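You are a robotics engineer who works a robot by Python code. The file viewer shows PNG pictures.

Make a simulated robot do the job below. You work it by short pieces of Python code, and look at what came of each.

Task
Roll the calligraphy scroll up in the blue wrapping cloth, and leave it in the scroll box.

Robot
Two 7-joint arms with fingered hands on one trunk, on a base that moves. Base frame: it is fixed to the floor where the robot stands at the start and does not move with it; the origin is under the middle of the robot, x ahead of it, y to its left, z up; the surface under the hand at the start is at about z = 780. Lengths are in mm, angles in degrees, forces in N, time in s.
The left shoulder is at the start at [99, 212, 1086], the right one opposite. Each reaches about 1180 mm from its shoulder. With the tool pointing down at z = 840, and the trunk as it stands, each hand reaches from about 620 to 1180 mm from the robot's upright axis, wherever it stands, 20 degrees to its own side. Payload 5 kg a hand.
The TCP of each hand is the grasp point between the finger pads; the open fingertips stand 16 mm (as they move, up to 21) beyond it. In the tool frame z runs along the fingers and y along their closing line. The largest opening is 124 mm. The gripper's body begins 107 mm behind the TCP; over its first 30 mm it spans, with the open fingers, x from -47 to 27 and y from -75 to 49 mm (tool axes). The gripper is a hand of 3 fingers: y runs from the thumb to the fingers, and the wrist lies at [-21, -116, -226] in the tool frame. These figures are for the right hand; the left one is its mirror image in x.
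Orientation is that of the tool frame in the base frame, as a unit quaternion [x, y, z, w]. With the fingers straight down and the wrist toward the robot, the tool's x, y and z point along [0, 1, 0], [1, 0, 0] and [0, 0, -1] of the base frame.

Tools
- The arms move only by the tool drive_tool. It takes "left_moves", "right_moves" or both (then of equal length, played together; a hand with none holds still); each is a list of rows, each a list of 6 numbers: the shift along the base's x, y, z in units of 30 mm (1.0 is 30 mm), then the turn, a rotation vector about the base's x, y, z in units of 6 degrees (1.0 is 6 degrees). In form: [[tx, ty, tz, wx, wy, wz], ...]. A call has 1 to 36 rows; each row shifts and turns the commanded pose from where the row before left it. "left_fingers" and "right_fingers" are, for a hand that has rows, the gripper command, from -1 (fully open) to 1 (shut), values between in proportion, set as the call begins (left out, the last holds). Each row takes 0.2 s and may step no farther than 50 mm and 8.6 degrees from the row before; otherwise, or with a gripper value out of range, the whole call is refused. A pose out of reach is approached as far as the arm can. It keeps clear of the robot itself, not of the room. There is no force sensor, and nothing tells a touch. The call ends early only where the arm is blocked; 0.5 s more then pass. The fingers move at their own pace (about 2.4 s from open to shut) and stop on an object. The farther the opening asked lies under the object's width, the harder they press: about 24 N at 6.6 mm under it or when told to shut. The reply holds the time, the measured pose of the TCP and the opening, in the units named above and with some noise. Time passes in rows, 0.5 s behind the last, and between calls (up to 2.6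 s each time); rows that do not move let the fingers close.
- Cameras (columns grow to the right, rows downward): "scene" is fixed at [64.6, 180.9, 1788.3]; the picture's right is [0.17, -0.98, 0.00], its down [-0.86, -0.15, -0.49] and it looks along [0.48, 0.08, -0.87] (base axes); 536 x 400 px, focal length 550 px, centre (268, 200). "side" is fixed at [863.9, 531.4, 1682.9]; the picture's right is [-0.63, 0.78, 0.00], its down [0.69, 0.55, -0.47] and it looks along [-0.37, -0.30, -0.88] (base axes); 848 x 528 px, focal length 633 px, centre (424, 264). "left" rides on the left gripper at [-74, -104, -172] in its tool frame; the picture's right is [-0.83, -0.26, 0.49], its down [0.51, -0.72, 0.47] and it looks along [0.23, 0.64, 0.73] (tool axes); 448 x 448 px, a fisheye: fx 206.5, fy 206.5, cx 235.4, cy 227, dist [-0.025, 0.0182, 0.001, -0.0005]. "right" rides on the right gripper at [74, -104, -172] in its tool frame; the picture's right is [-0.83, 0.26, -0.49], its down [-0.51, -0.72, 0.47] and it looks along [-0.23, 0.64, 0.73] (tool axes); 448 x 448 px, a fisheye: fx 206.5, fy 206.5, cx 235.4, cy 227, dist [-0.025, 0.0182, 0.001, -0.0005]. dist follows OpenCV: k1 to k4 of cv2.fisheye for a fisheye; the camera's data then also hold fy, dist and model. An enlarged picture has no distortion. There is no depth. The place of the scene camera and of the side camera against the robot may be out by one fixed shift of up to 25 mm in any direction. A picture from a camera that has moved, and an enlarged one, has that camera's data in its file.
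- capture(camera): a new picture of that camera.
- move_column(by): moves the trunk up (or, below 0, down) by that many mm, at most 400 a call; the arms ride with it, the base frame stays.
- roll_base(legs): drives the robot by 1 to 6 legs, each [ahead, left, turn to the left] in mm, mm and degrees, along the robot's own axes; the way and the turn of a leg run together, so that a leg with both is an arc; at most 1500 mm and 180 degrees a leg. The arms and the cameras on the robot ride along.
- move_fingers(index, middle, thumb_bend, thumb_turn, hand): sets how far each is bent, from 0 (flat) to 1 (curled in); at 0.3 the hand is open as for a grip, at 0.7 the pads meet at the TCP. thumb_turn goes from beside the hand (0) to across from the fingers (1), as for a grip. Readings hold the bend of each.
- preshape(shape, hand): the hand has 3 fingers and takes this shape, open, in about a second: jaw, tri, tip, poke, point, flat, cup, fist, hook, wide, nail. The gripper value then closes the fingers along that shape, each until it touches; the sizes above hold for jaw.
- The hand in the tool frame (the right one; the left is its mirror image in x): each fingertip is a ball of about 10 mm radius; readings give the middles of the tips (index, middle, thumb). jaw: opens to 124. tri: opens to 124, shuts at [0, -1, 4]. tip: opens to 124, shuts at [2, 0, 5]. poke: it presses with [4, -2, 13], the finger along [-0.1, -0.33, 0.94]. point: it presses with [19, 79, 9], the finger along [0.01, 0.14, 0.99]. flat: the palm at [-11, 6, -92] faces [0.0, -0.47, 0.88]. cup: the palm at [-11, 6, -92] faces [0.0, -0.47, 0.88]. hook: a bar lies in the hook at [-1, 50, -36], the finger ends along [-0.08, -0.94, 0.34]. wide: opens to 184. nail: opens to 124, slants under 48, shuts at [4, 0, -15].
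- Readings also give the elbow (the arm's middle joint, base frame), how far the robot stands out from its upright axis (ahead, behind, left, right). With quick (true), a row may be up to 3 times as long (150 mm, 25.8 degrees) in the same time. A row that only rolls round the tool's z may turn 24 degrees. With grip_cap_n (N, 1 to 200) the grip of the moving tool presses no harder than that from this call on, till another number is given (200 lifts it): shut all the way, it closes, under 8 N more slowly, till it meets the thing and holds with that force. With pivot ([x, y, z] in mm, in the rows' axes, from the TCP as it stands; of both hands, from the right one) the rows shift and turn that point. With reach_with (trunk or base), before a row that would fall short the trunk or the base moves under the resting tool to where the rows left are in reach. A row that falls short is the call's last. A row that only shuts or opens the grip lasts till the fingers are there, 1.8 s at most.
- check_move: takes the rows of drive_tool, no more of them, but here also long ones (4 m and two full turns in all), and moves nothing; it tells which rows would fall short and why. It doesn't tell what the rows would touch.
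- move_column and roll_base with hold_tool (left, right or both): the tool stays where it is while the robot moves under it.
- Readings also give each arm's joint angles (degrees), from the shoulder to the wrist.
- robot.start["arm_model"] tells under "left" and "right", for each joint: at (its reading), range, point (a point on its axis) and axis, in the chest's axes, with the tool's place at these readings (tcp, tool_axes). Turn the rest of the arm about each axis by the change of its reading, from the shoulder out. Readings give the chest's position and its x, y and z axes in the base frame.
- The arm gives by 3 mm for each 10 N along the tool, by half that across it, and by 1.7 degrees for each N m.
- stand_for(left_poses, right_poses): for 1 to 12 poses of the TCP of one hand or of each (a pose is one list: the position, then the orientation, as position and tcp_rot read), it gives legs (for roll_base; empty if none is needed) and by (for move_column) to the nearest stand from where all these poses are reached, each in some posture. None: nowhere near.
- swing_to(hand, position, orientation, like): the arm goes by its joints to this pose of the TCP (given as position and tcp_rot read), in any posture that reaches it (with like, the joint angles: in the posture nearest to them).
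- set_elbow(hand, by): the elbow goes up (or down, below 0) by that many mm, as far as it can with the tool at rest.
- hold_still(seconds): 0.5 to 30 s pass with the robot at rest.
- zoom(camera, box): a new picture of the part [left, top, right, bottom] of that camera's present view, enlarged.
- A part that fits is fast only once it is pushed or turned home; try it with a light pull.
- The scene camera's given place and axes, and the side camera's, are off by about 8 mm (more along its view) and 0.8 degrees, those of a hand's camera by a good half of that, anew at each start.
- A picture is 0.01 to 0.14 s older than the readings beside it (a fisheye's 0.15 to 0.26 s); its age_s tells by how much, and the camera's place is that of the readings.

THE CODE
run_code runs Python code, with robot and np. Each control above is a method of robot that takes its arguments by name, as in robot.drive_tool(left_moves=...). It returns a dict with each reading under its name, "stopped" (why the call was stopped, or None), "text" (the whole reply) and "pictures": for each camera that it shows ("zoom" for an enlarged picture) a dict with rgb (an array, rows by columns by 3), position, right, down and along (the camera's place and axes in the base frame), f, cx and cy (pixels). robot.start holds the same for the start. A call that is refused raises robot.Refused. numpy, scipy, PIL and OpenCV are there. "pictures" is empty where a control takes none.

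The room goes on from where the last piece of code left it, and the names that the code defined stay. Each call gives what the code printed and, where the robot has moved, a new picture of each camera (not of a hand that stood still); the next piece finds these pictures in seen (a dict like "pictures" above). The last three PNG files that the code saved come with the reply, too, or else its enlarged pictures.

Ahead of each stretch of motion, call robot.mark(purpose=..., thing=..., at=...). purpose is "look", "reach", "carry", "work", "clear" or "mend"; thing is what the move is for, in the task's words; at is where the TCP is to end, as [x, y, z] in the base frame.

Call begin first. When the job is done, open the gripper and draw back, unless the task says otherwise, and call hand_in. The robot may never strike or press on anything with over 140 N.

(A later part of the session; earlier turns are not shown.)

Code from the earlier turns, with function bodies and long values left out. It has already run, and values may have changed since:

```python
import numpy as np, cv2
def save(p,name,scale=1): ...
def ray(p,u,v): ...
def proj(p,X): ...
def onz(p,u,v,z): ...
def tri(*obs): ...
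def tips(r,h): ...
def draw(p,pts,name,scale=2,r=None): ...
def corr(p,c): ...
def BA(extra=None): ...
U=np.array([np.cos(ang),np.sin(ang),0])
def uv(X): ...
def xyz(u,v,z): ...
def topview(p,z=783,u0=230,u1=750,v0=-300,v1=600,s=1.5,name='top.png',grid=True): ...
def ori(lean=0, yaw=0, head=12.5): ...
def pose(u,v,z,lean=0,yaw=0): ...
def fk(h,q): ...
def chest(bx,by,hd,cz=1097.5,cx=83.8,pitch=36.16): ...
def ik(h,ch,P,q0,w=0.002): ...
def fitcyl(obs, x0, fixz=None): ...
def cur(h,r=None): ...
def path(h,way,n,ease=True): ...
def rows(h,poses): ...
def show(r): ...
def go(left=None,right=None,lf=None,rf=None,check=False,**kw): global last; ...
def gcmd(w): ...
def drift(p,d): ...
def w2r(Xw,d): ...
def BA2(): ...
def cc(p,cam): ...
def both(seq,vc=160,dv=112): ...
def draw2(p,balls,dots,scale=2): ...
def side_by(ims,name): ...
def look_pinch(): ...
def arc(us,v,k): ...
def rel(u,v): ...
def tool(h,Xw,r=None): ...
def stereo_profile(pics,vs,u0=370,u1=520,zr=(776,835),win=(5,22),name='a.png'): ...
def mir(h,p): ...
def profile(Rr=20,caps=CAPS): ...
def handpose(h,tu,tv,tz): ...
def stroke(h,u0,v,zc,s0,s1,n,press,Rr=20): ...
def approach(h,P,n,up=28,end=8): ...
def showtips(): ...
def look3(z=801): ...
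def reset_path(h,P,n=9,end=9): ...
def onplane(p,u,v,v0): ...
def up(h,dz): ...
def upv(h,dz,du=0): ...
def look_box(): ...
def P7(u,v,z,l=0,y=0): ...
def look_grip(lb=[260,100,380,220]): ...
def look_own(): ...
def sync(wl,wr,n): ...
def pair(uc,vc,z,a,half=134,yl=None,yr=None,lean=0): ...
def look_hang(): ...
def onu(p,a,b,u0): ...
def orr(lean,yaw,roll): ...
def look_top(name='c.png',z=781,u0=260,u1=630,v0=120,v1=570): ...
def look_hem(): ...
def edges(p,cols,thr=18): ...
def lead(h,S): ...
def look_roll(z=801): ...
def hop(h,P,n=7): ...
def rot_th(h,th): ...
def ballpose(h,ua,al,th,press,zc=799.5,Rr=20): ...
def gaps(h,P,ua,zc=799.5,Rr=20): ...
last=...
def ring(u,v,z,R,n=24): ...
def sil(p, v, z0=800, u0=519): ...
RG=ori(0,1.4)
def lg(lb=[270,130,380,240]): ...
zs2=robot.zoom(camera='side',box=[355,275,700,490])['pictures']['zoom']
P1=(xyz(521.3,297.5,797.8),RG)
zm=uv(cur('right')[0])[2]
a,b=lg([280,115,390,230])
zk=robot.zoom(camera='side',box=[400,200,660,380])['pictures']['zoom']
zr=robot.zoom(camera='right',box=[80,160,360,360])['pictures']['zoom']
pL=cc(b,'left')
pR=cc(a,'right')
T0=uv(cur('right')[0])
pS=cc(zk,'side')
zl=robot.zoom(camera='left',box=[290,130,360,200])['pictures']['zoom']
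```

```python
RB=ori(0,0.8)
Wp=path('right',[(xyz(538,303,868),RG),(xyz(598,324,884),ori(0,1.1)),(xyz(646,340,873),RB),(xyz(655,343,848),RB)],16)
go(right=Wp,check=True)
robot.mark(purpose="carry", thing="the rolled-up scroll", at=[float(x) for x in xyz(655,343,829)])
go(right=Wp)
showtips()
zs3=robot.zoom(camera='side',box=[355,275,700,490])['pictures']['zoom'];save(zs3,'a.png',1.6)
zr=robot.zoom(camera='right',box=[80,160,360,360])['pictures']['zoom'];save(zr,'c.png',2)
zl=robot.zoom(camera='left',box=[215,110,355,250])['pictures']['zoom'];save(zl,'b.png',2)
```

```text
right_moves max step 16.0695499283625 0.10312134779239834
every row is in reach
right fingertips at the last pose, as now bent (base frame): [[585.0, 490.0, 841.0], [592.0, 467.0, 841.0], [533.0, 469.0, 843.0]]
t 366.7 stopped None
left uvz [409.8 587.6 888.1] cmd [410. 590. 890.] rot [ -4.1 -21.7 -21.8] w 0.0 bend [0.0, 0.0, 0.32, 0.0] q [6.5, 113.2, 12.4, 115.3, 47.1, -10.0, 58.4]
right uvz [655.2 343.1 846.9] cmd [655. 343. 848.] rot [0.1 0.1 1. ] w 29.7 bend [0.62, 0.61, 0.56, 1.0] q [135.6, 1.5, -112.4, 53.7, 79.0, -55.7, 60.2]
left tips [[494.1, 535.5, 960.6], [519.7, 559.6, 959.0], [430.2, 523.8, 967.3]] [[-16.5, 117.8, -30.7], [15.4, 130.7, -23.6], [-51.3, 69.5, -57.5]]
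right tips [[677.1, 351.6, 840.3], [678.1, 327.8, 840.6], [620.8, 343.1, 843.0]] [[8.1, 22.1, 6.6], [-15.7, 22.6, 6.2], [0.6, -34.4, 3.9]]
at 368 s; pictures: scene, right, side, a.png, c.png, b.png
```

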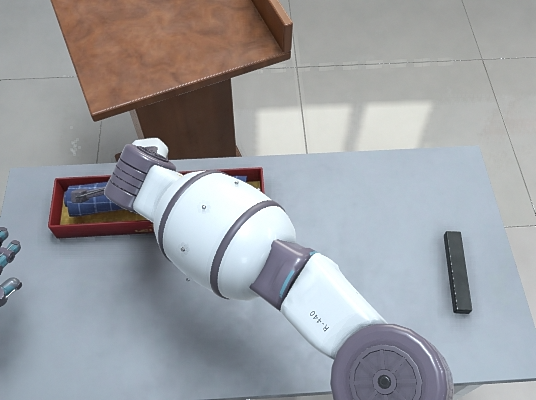

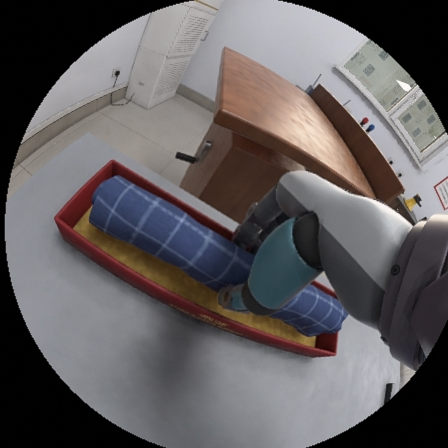

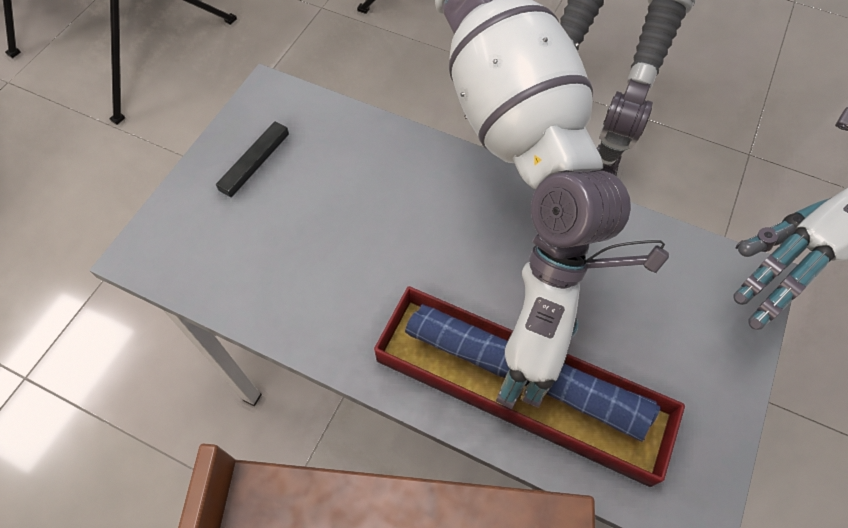

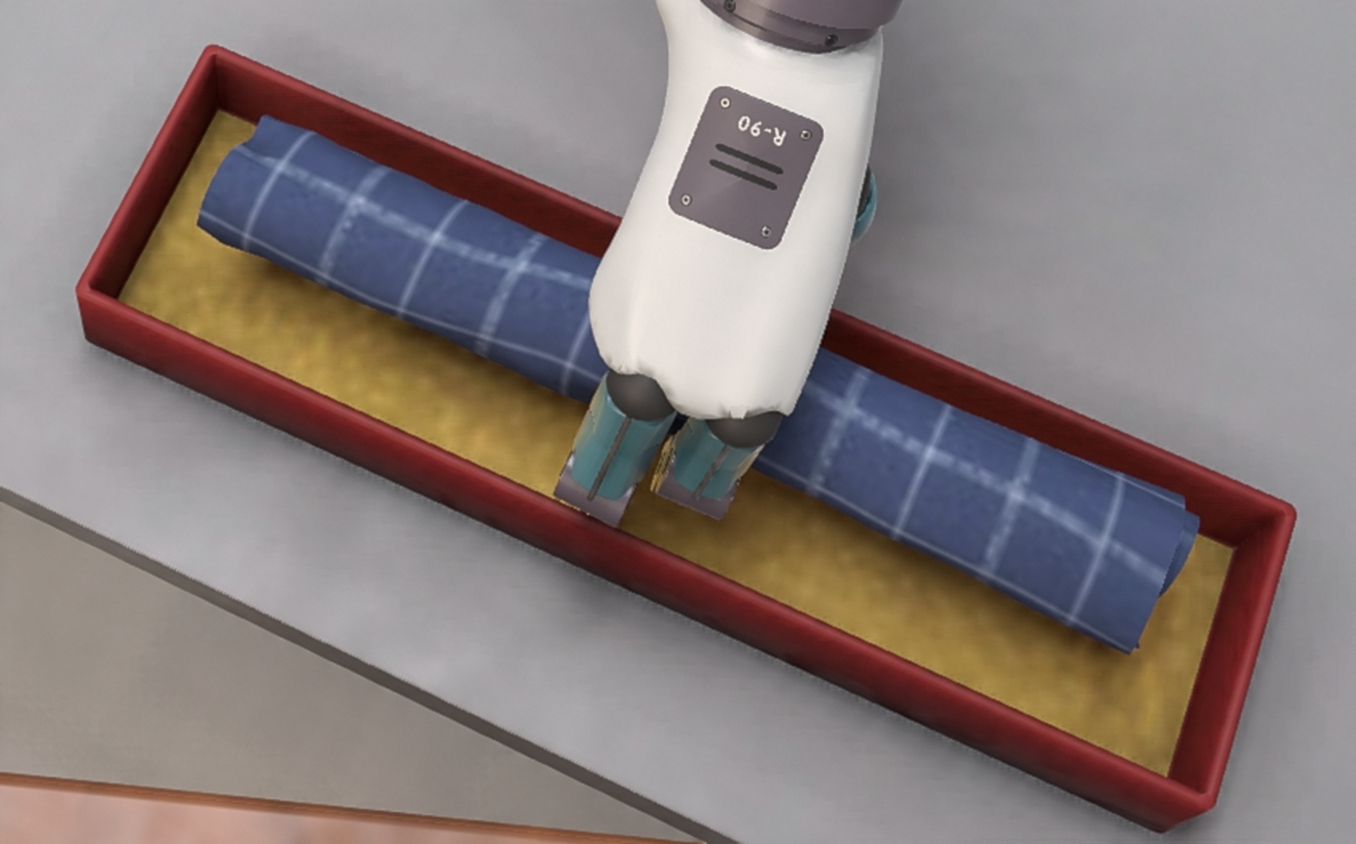

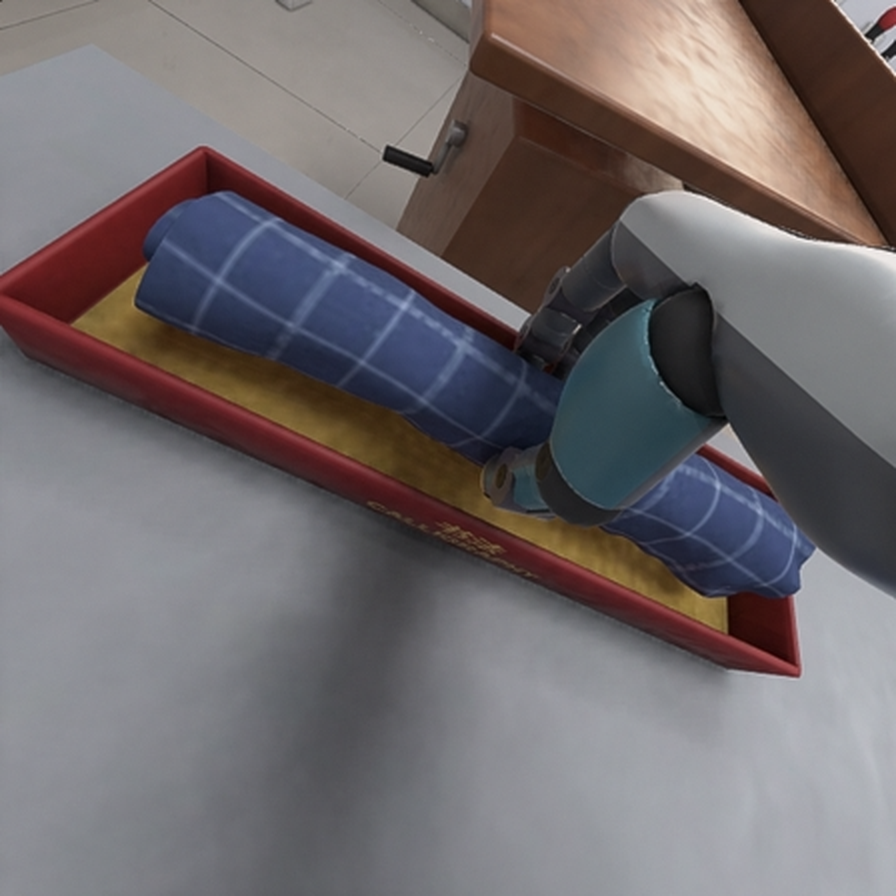

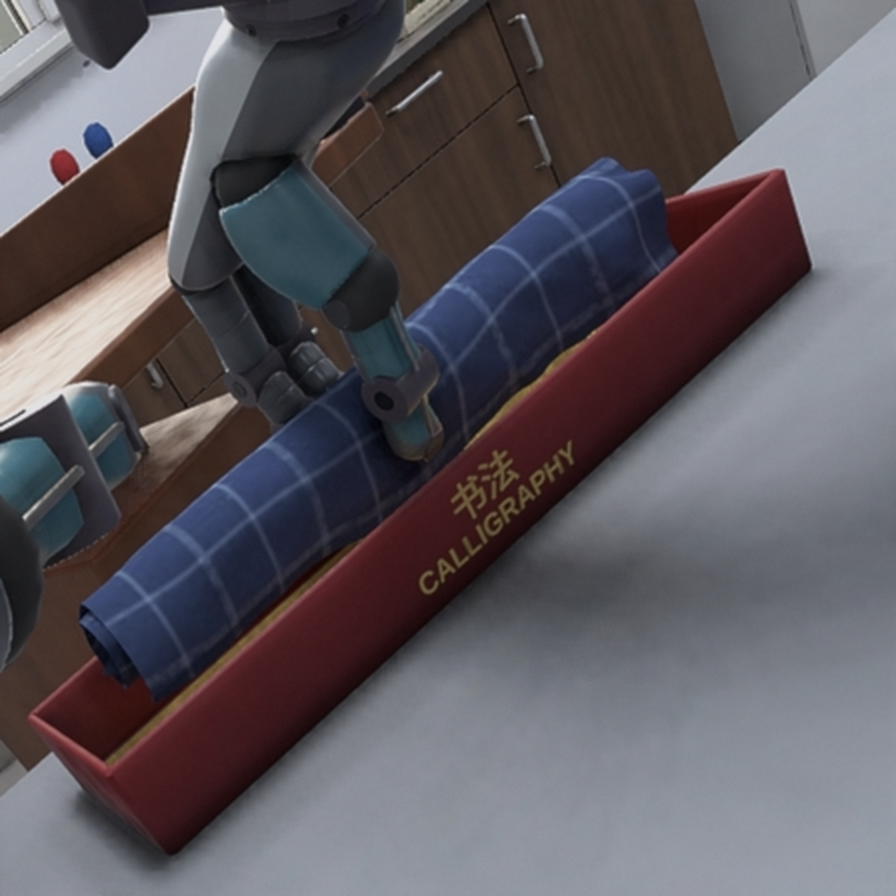

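```python
robot.mark(purpose="carry", thing="the rolled-up scroll", at=[float(x) for x in xyz(655,343,828)])
go(right=path('right',[(xyz(655,343,828.5),RB)],5))
showtips()
zs4=robot.zoom(camera='side',box=[355,275,700,490])['pictures']['zoom'];save(zs4,'a.png',1.6)
zr=robot.zoom(camera='right',box=[180,200,310,340])['pictures']['zoom'];save(zr,'c.png',2)
zl=robot.zoom(camera='left',box=[245,145,315,215])['pictures']['zoom'];save(zl,'b.png',2)
d=np.abs(np.asarray(zs4['rgb']).astype(int)-np.asarray(zs2['rgb']).astype(int)).sum(2)
def redmask(p): 
    x=np.asarray(p['rgb']).astype(float); return (x[...,0]>1.7*x[...,1])&(x[...,0]>1.6*x[...,2])
for p in (zs2,zs3,zs4):
    m=redmask(p); print([ (np.nonzero(m[:,c])[0].min(),np.nonzero(m[:,c])[0].max()) for c in (100,200,300,650,750)])
```

```text
t 369.8 stopped None
left uvz [409.4 587.8 888. ] cmd [410. 590. 890.] rot [ -4.1 -21.7 -21.8] w 0.0 bend [0.0, 0.0, 0.32, 0.0] q [5.3, 112.8, 13.2, 115.1, 46.5, -10.2, 58.5]
right uvz [656.2 343.9 827.9] cmd [655.  343.  828.5] rot [0.1 0.1 0.9] w 29.7 bend [0.62, 0.61, 0.56, 1.0] q [134.1, 1.2, -113.6, 53.3, 78.3, -54.2, 61.1]
left tips [[493.8, 535.7, 960.5], [519.3, 559.8, 958.9], [429.9, 524.0, 967.2]] [[-16.5, 117.8, -30.7], [15.4, 130.7, -23.6], [-51.3, 69.5, -57.5]]
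right tips [[678.2, 352.4, 821.3], [679.0, 328.6, 821.6], [621.8, 344.0, 824.0]] [[8.1, 22.1, 6.6], [-15.7, 22.6, 6.2], [0.6, -34.4, 3.9]]
[(np.int64(82), np.int64(233)), (np.int64(56), np.int64(276)), (np.int64(99), np.int64(321)), (np.int64(248), np.int64(479)), (np.int64(291), np.int64(508))]
[(np.int64(82), np.int64(233)), (np.int64(56), np.int64(276)), (np.int64(99), np.int64(322)), (np.int64(249), np.int64(479)), (np.int64(291), np.int64(508))]
[(np.int64(82), np.int64(232)), (np.int64(56), np.int64(276)), (np.int64(99), np.int64(321)), (np.int64(249), np.int64(479)), (np.int64(291), np.int64(508))]
at 371 s; pictures: scene, right, side, a.png, c.png, b.png
```

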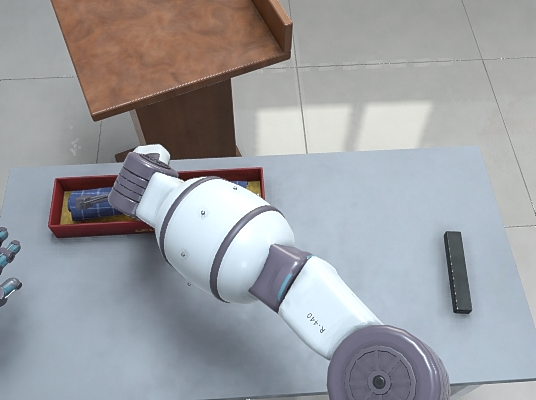

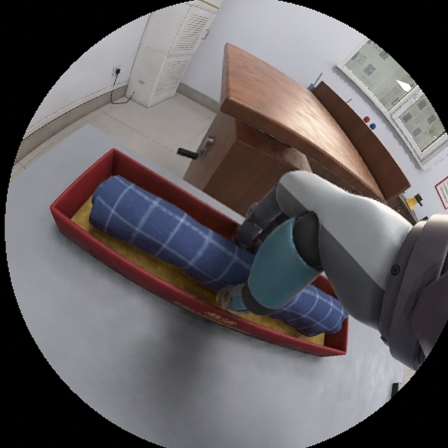

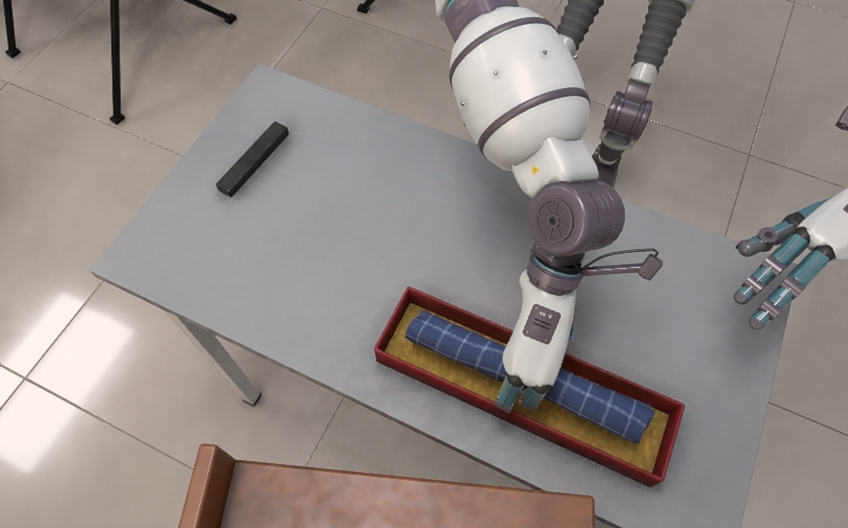

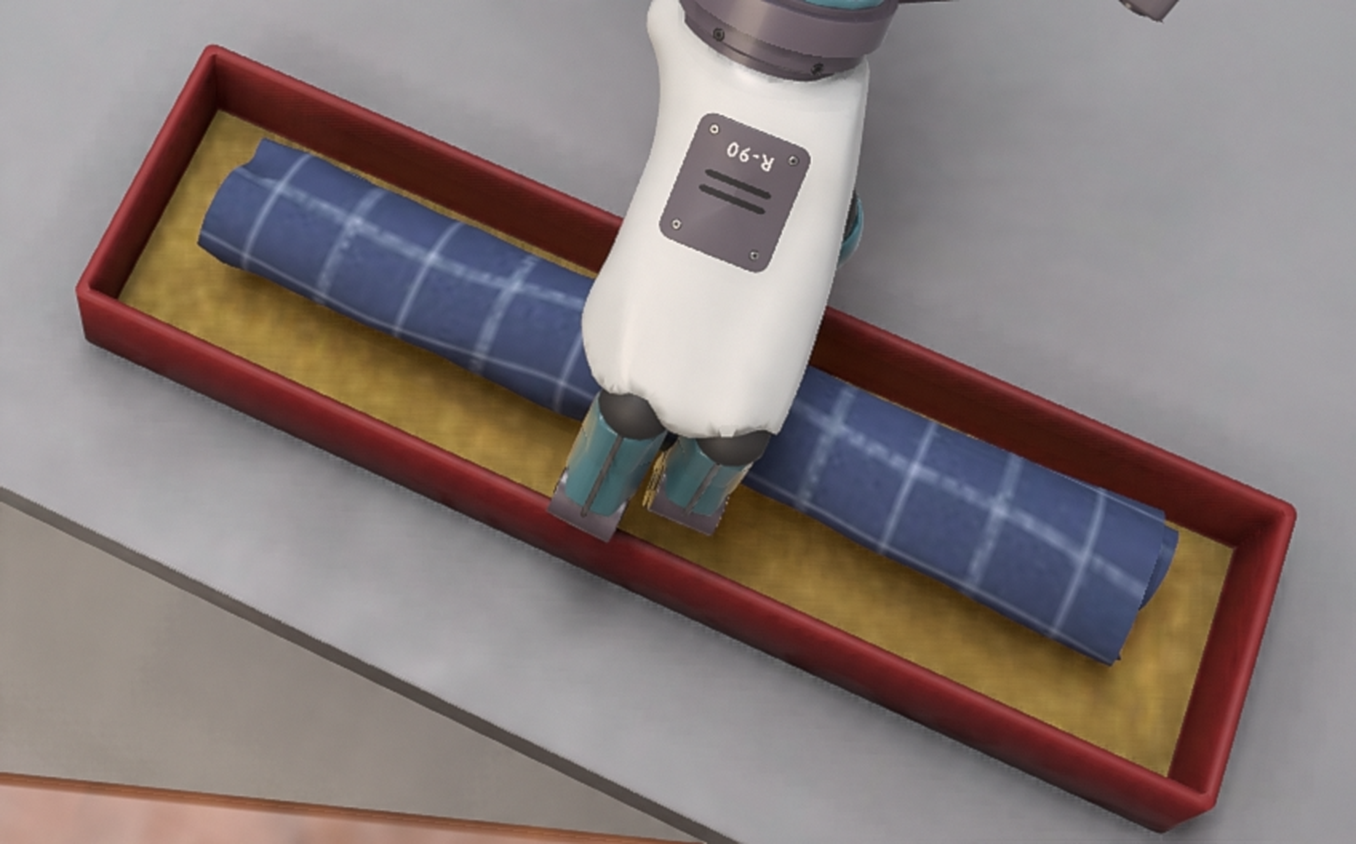

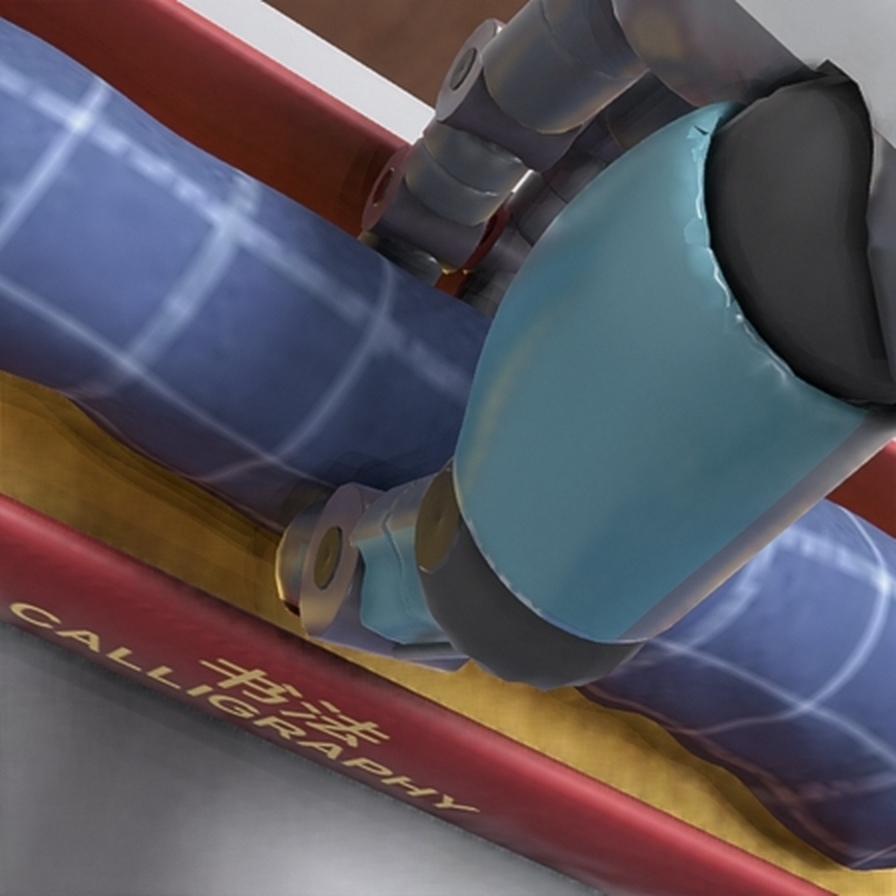

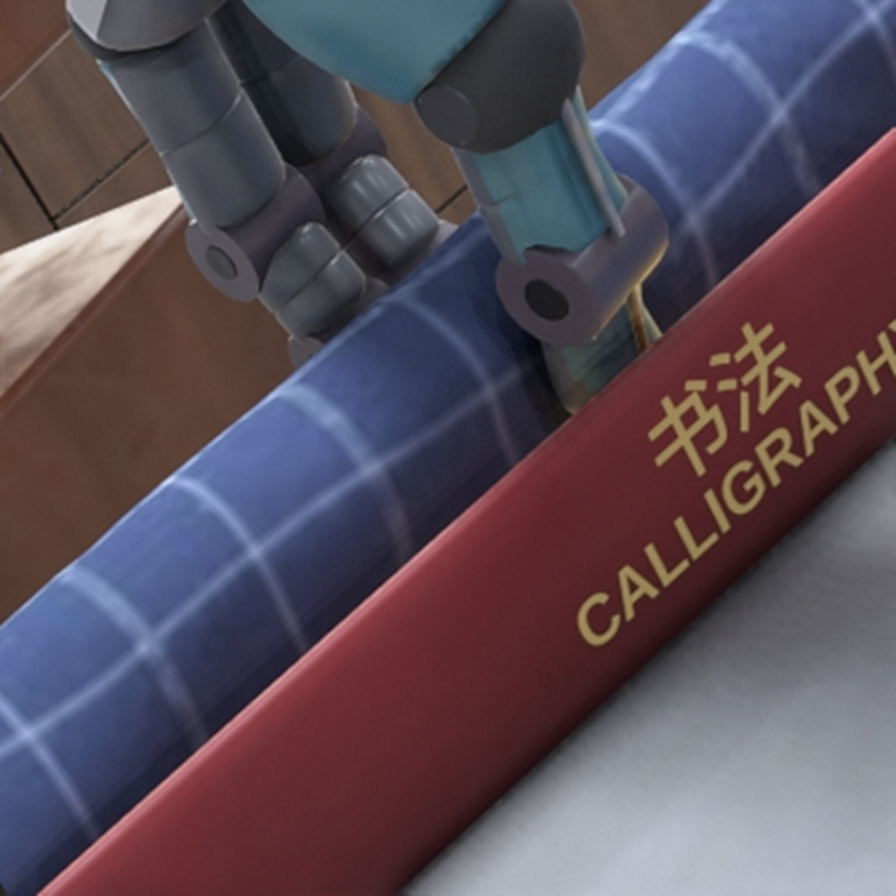

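```python
robot.mark(purpose="clear", thing="the rolled-up scroll", at=[float(x) for x in xyz(652,343,828)])
go(right=[(xyz(653.5,343,828.3),RB),(xyz(652.3,343,828.1),RB)],rf=gcmd(37))
showtips()
zq=robot.zoom(camera='right',box=[80,160,360,360])['pictures']['zoom'];save(zq,'b.png',1.5)
go(right=[(xyz(652.0,343,828.3),RB),(xyz(652.0,343,828.8),RB)],rf=gcmd(44))
showtips()
zs5=robot.zoom(camera='side',box=[355,275,700,490])['pictures']['zoom'];save(zs5,'a.png',1.6)
zr=robot.zoom(camera='right',box=[80,160,360,360])['pictures']['zoom'];save(zr,'c.png',2)
m=redmask(zs5); print([ (int(np.nonzero(m[:,c])[0].min()),int(np.nonzero(m[:,c])[0].max())) for c in (100,200,300,650,750)])
```

```text
t 371.4 stopped None
left uvz [409.6 587.7 888.1] cmd [410. 590. 890.] rot [ -4.1 -21.7 -21.8] w 0.0 bend [0.0, 0.0, 0.32, 0.0] q [5.3, 112.8, 13.2, 115.1, 46.5, -10.2, 58.5]
right uvz [652.2 342.2 827.4] cmd [652.3 343.  828.1] rot [0.  0.  0.9] w 39.4 bend [0.57, 0.58, 0.57, 1.0] q [134.2, 1.5, -113.7, 54.1, 77.9, -54.3, 61.8]
left tips [[493.9, 535.5, 960.6], [519.5, 559.6, 959.0], [430.1, 523.9, 967.3]] [[-16.5, 117.8, -30.7], [15.4, 130.7, -23.6], [-51.3, 69.5, -57.5]]
right tips [[681.6, 351.5, 823.0], [680.3, 326.9, 821.7], [621.7, 341.6, 824.4]] [[8.8, 29.5, 4.4], [-15.8, 27.8, 5.7], [-0.2, -30.5, 3.0]]
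t 373.3 stopped None
left uvz [409.6 587.8 888.1] cmd [410. 590. 890.] rot [ -4.1 -21.7 -21.8] w 0.0 bend [0.0, 0.0, 0.32, 0.0] q [5.3, 112.8, 13.2, 115.1, 46.5, -10.2, 58.5]
right uvz [653.9 341.8 828.3] cmd [652.  343.  828.8] rot [ 0.2 -0.   0.8] w 42.6 bend [0.56, 0.58, 0.56, 1.0] q [134.3, 1.4, -113.6, 54.1, 77.9, -54.4, 61.8]
left tips [[494.0, 535.6, 960.6], [519.5, 559.7, 959.0], [430.1, 524.0, 967.3]] [[-16.5, 117.8, -30.7], [15.4, 130.7, -23.6], [-51.3, 69.5, -57.5]]
right tips [[685.3, 350.7, 823.1], [683.5, 326.1, 824.3], [622.6, 341.3, 825.3]] [[8.5, 31.6, 5.2], [-16.1, 29.4, 4.0], [0.0, -31.3, 3.0]]
[(80, 239), (63, 283), (105, 329), (254, 486), (297, 513)]
at 374 s; pictures: scene, right, side, b.png, a.png, c.png
```

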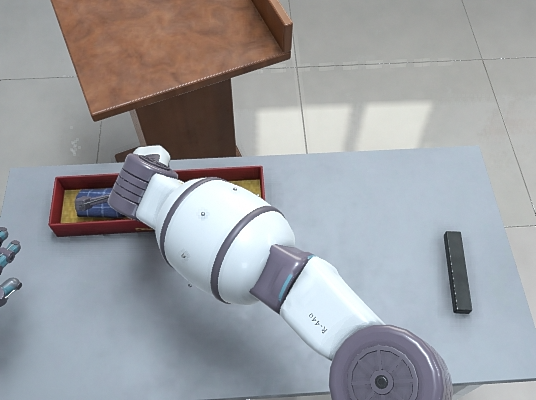

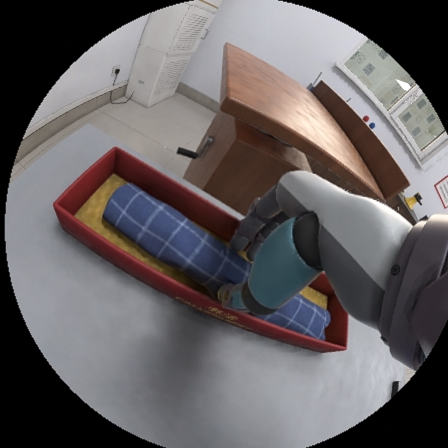

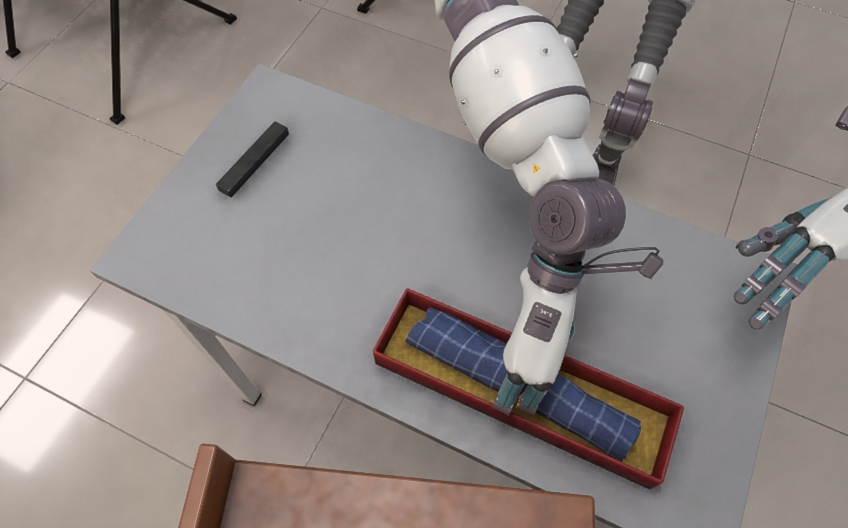

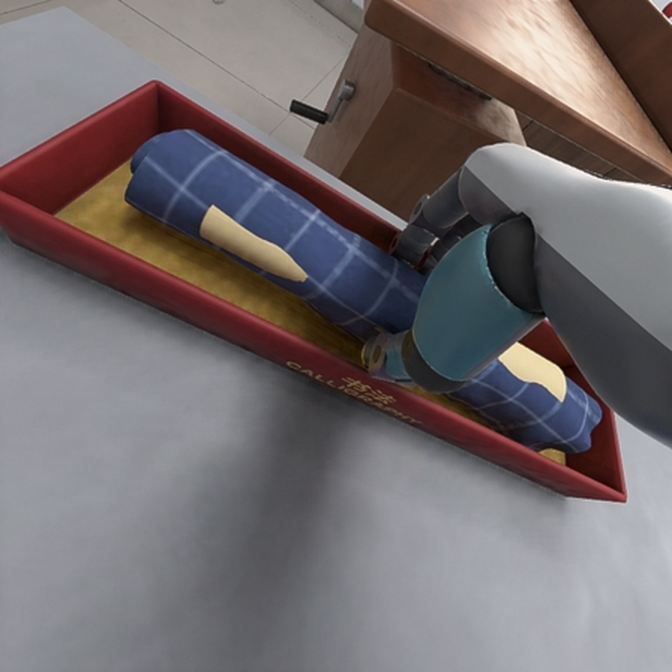

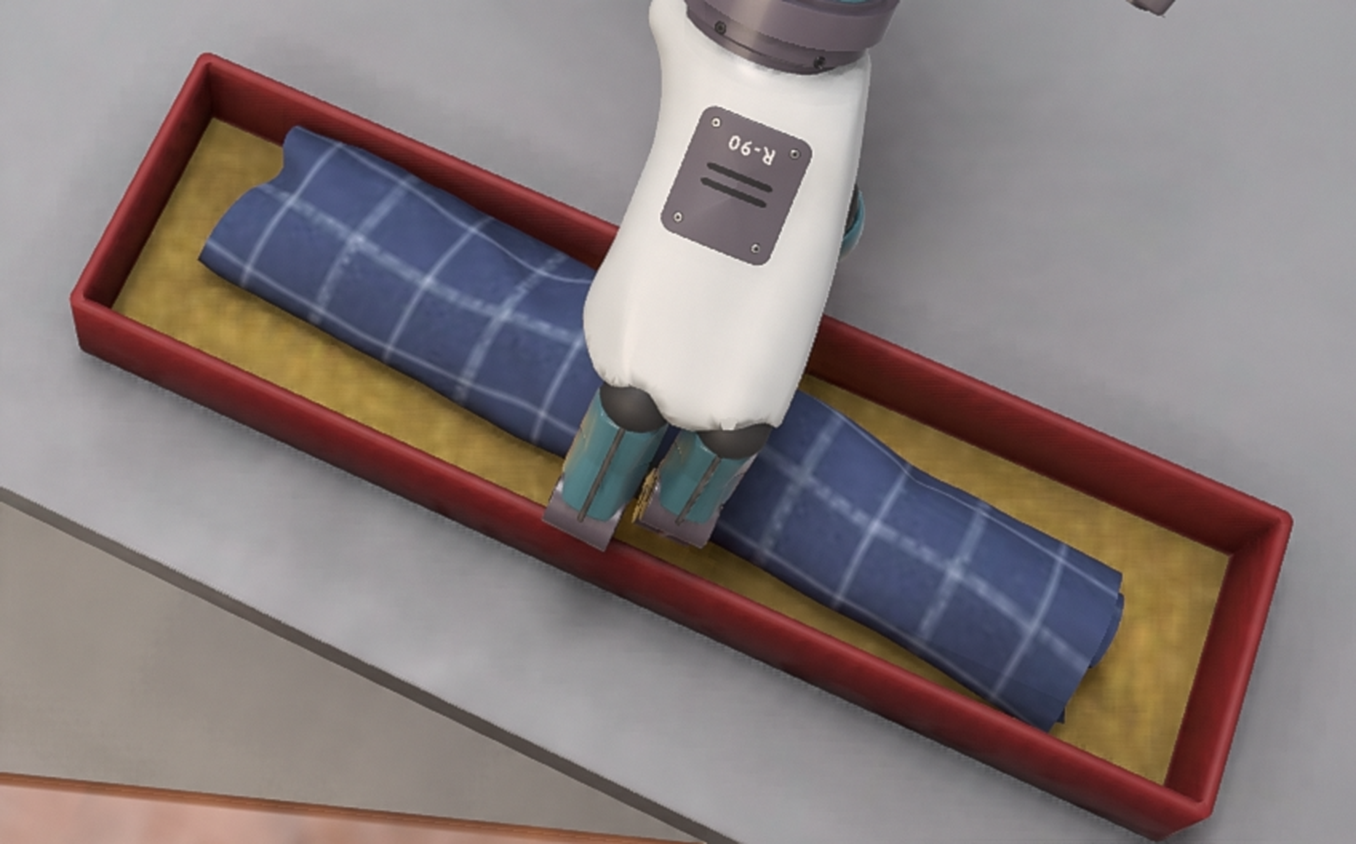

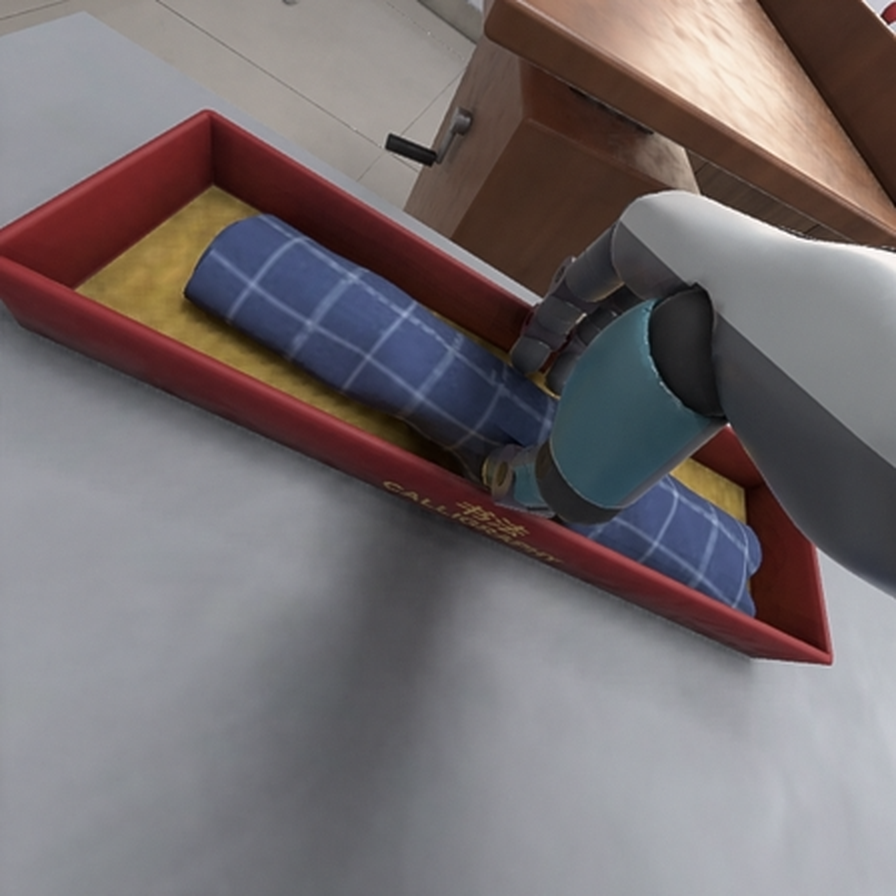

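```python
zr=robot.zoom(camera='right',box=[185,240,285,340])['pictures']['zoom'];save(zr,'c.png',2)
zl=robot.zoom(camera='left',box=[250,140,330,220])['pictures']['zoom'];save(zl,'b.png',2)
zs6=robot.zoom(camera='side',box=[395,290,555,400])['pictures']['zoom'];save(zs6,'a.png',1.5)
```

```text
at 374 s; pictures: c.png, b.png, a.png
```

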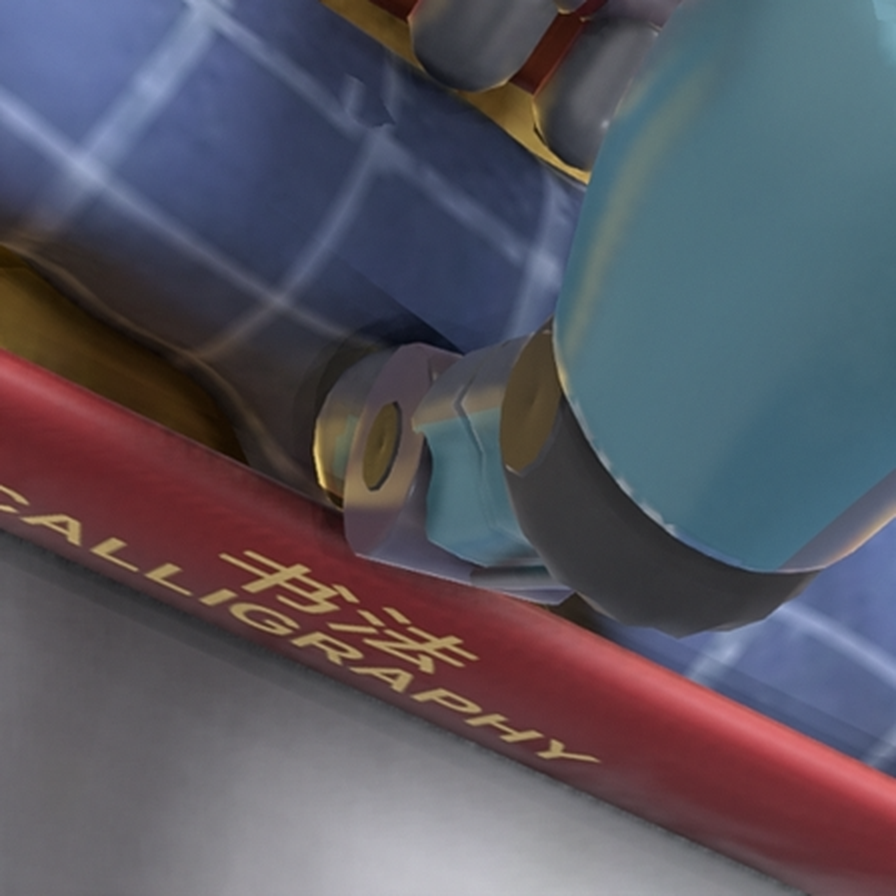

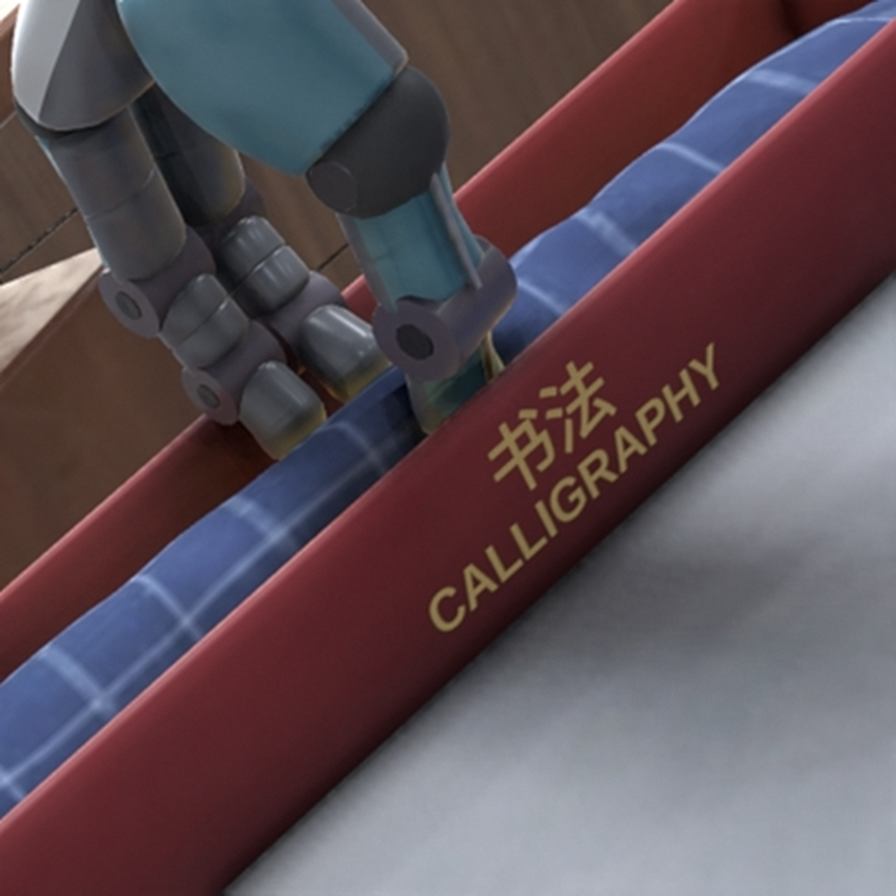

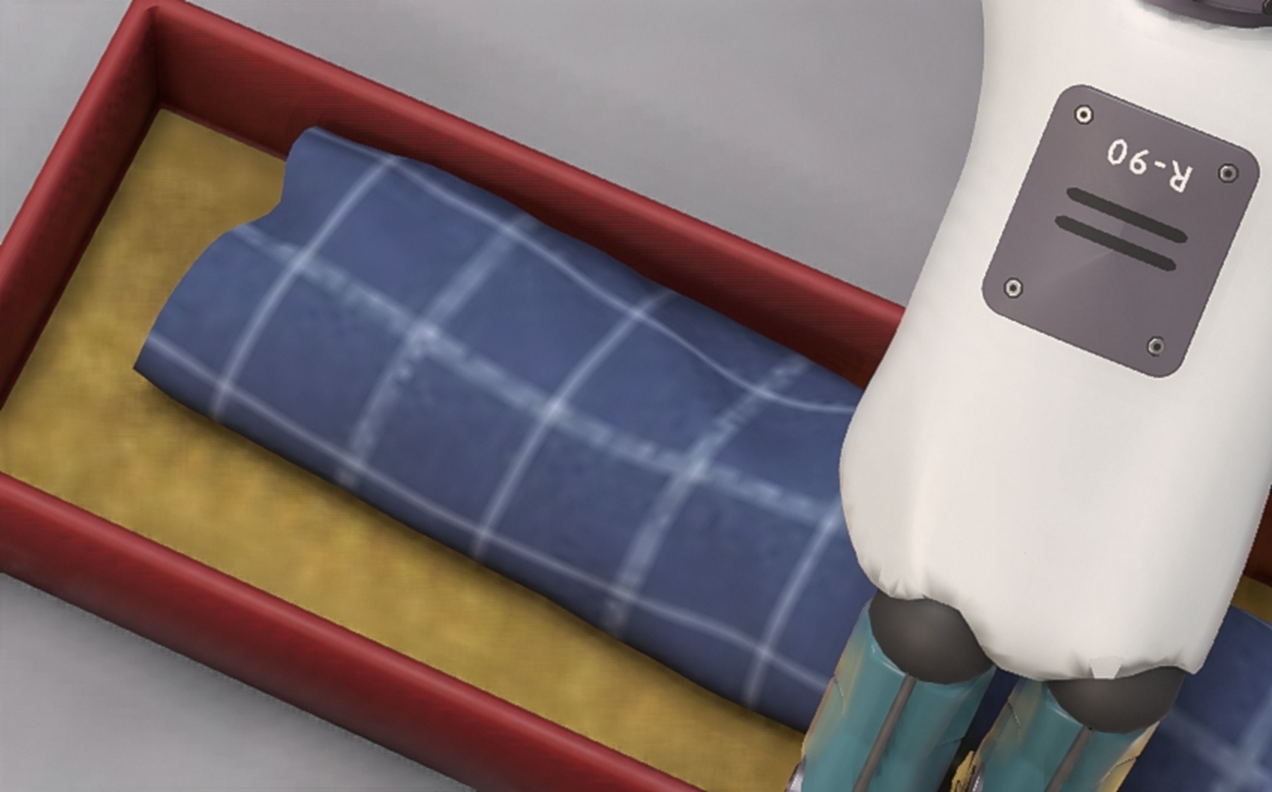

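```python
robot.mark(purpose="clear", thing="the rolled-up scroll", at=[float(x) for x in xyz(652,343,885)])
go(right=path('right',[(xyz(653.5,343,845),RB),(xyz(652,343,885),RB)],7),rf=gcmd(40))
zs7=robot.zoom(camera='side',box=[355,275,700,490])['pictures']['zoom'];save(zs7,'a.png',1.6)
zr=robot.zoom(camera='right',box=[80,160,360,360])['pictures']['zoom'];save(zr,'c.png',2)
zl=robot.zoom(camera='left',box=[215,110,355,250])['pictures']['zoom'];save(zl,'b.png',2)
```

```text
t 375.6 stopped None
left uvz [409.7 587.8 888.2] cmd [410. 590. 890.] rot [ -4.1 -21.7 -21.8] w 0.0 bend [0.0, 0.0, 0.32, 0.0] q [5.9, 113.0, 12.8, 115.2, 46.8, -10.1, 58.4]
right uvz [654.4 344.8 884.3] cmd [652. 343. 885.] rot [-0.1  0.1  1.1] w 39.3 bend [0.57, 0.57, 0.57, 1.0] q [138.0, 1.8, -112.0, 54.2, 81.0, -57.3, 59.1]
at 376 s; pictures: scene, right, side, a.png, c.png, b.png
```

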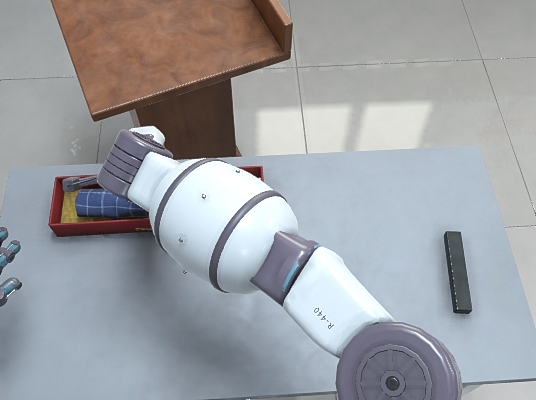

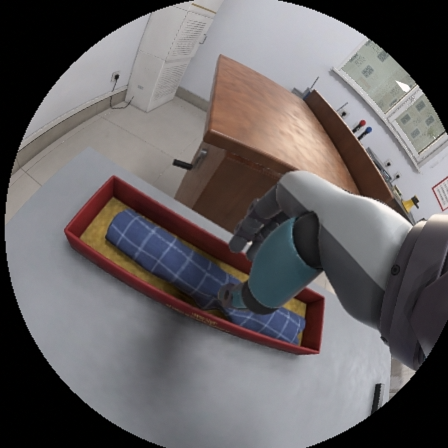

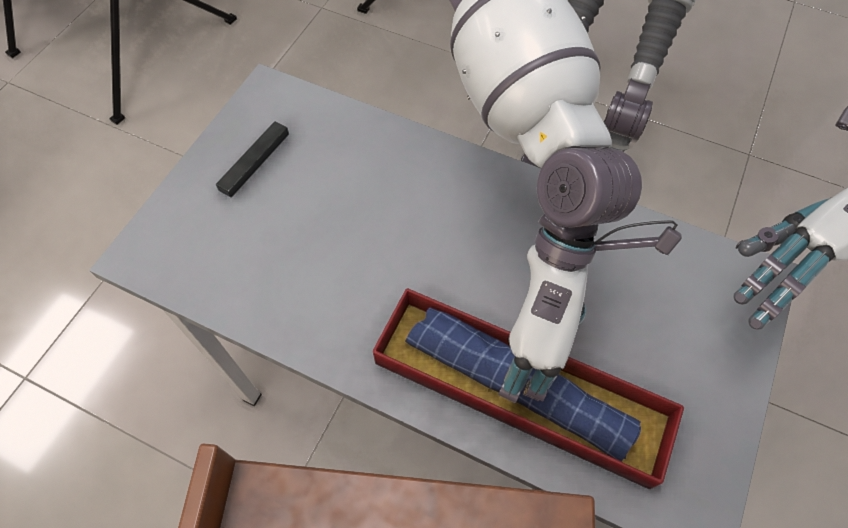

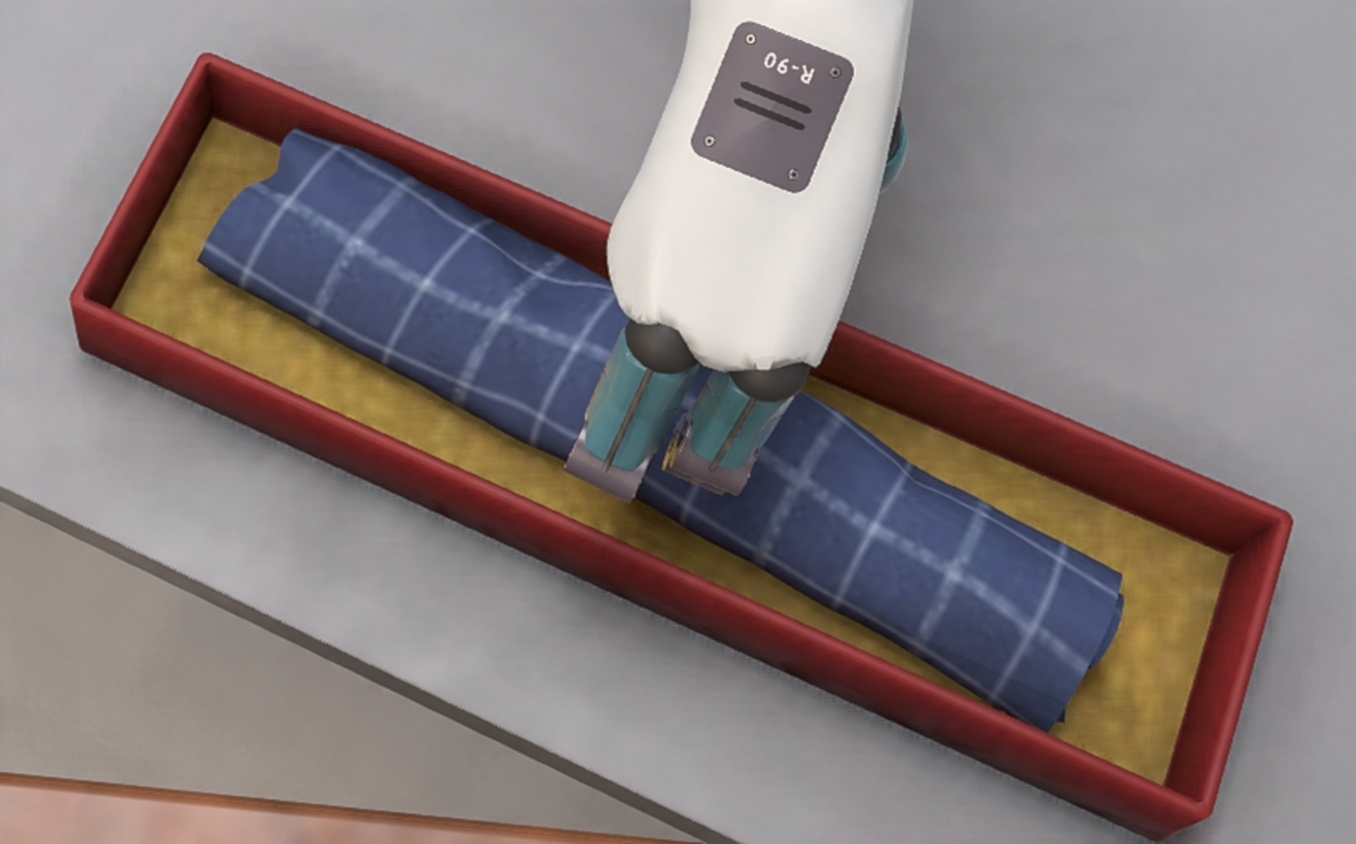

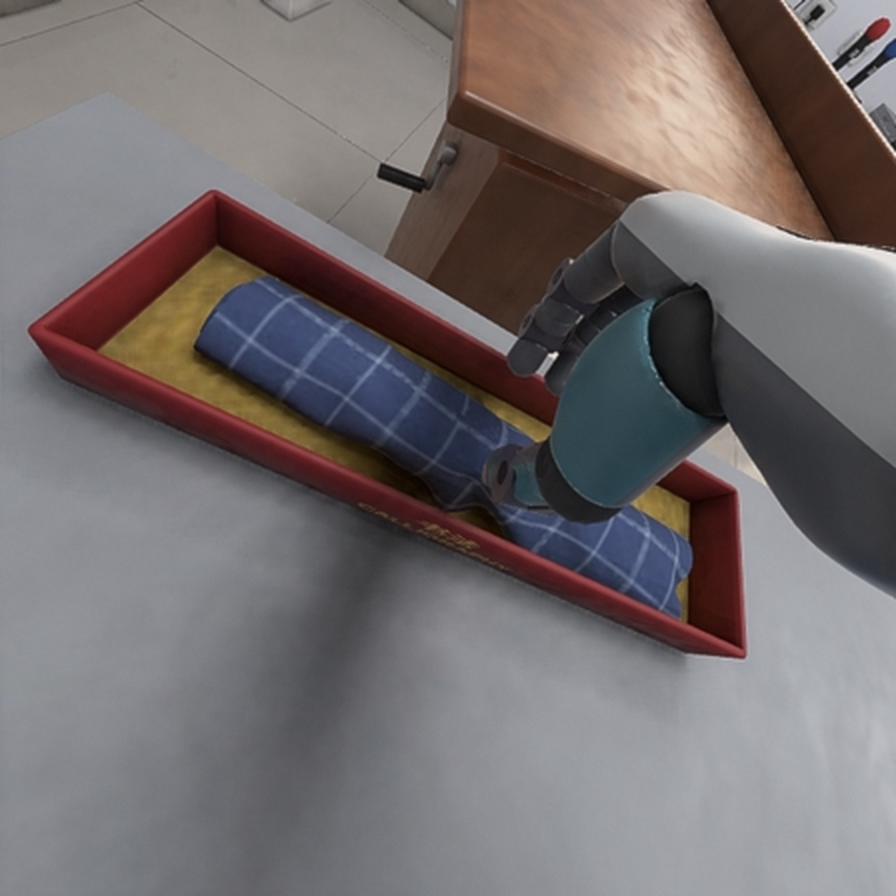

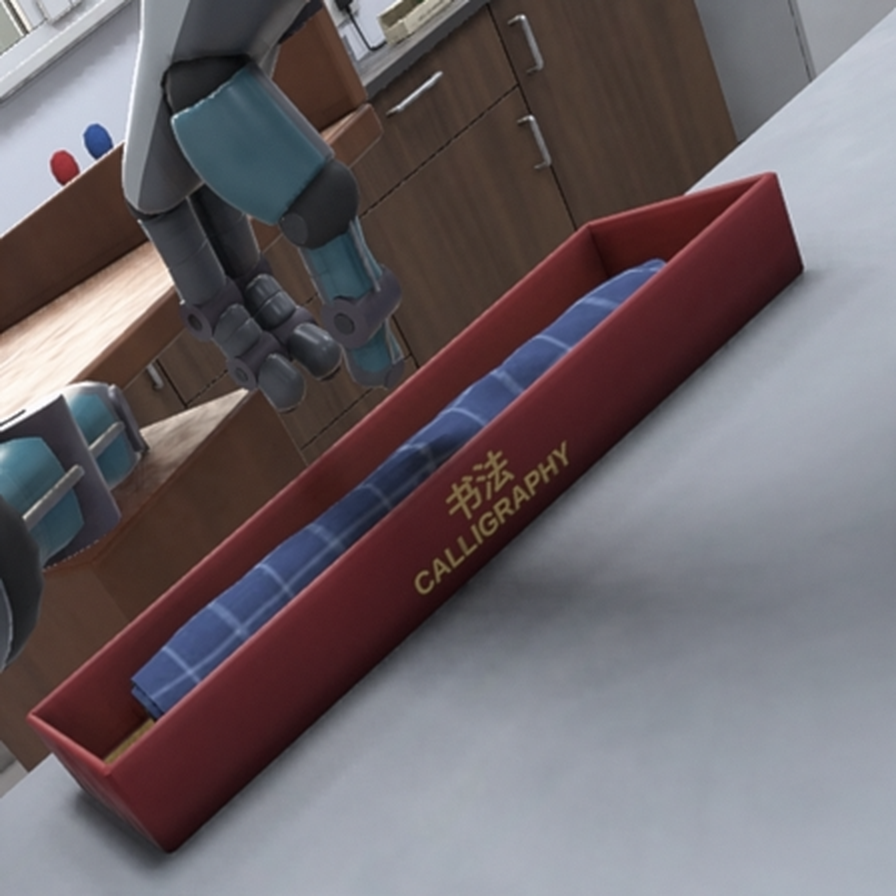

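```python
Wp=path('right',[(xyz(625,300,915),ori(2,4)),(xyz(530,170,940),ori(6,12)),(xyz(450,50,945),ori(10,20))],11)
go(right=Wp,check=True)
robot.mark(purpose="clear", thing="the scroll box", at=[float(x) for x in Wp[-1][0]])
go(right=Wp,rf=-1)
zs8=robot.zoom(camera='side',box=[355,275,700,490])['pictures']['zoom'];save(zs8,'a.png',1.6)
zc=robot.zoom(camera='scene',box=[40,150,280,255])['pictures']['zoom'];save(zc,'b.png',2.5)
zr=robot.capture(camera='right')['pictures']['right'];save(zr,'c.png',2)
```

```text
right_moves max step 43.11423205618773 2.409568769330897
every row is in reach
right fingertips at the last pose, as now bent (base frame): [[449.0, 170.0, 944.0], [463.0, 149.0, 945.0], [404.0, 130.0, 935.0]]
t 378.2 stopped None
left uvz [409.4 588.4 887.8] cmd [410. 590. 890.] rot [ -4.  -21.8 -21.7] w 0.0 bend [0.0, 0.0, 0.32, 0.0] q [6.8, 113.2, 12.2, 115.4, 47.2, -9.9, 58.3]
right uvz [449.7  50.7 945. ] cmd [450.  50. 945.] rot [  1.8 -10.1  20.2] w 116.6 bend [0.31, 0.3, 0.34, 0.98] q [151.5, 53.1, -113.9, 113.2, 66.2, -46.3, 52.9]
at 380 s; pictures: scene, right, side, a.png, b.png, c.png
```

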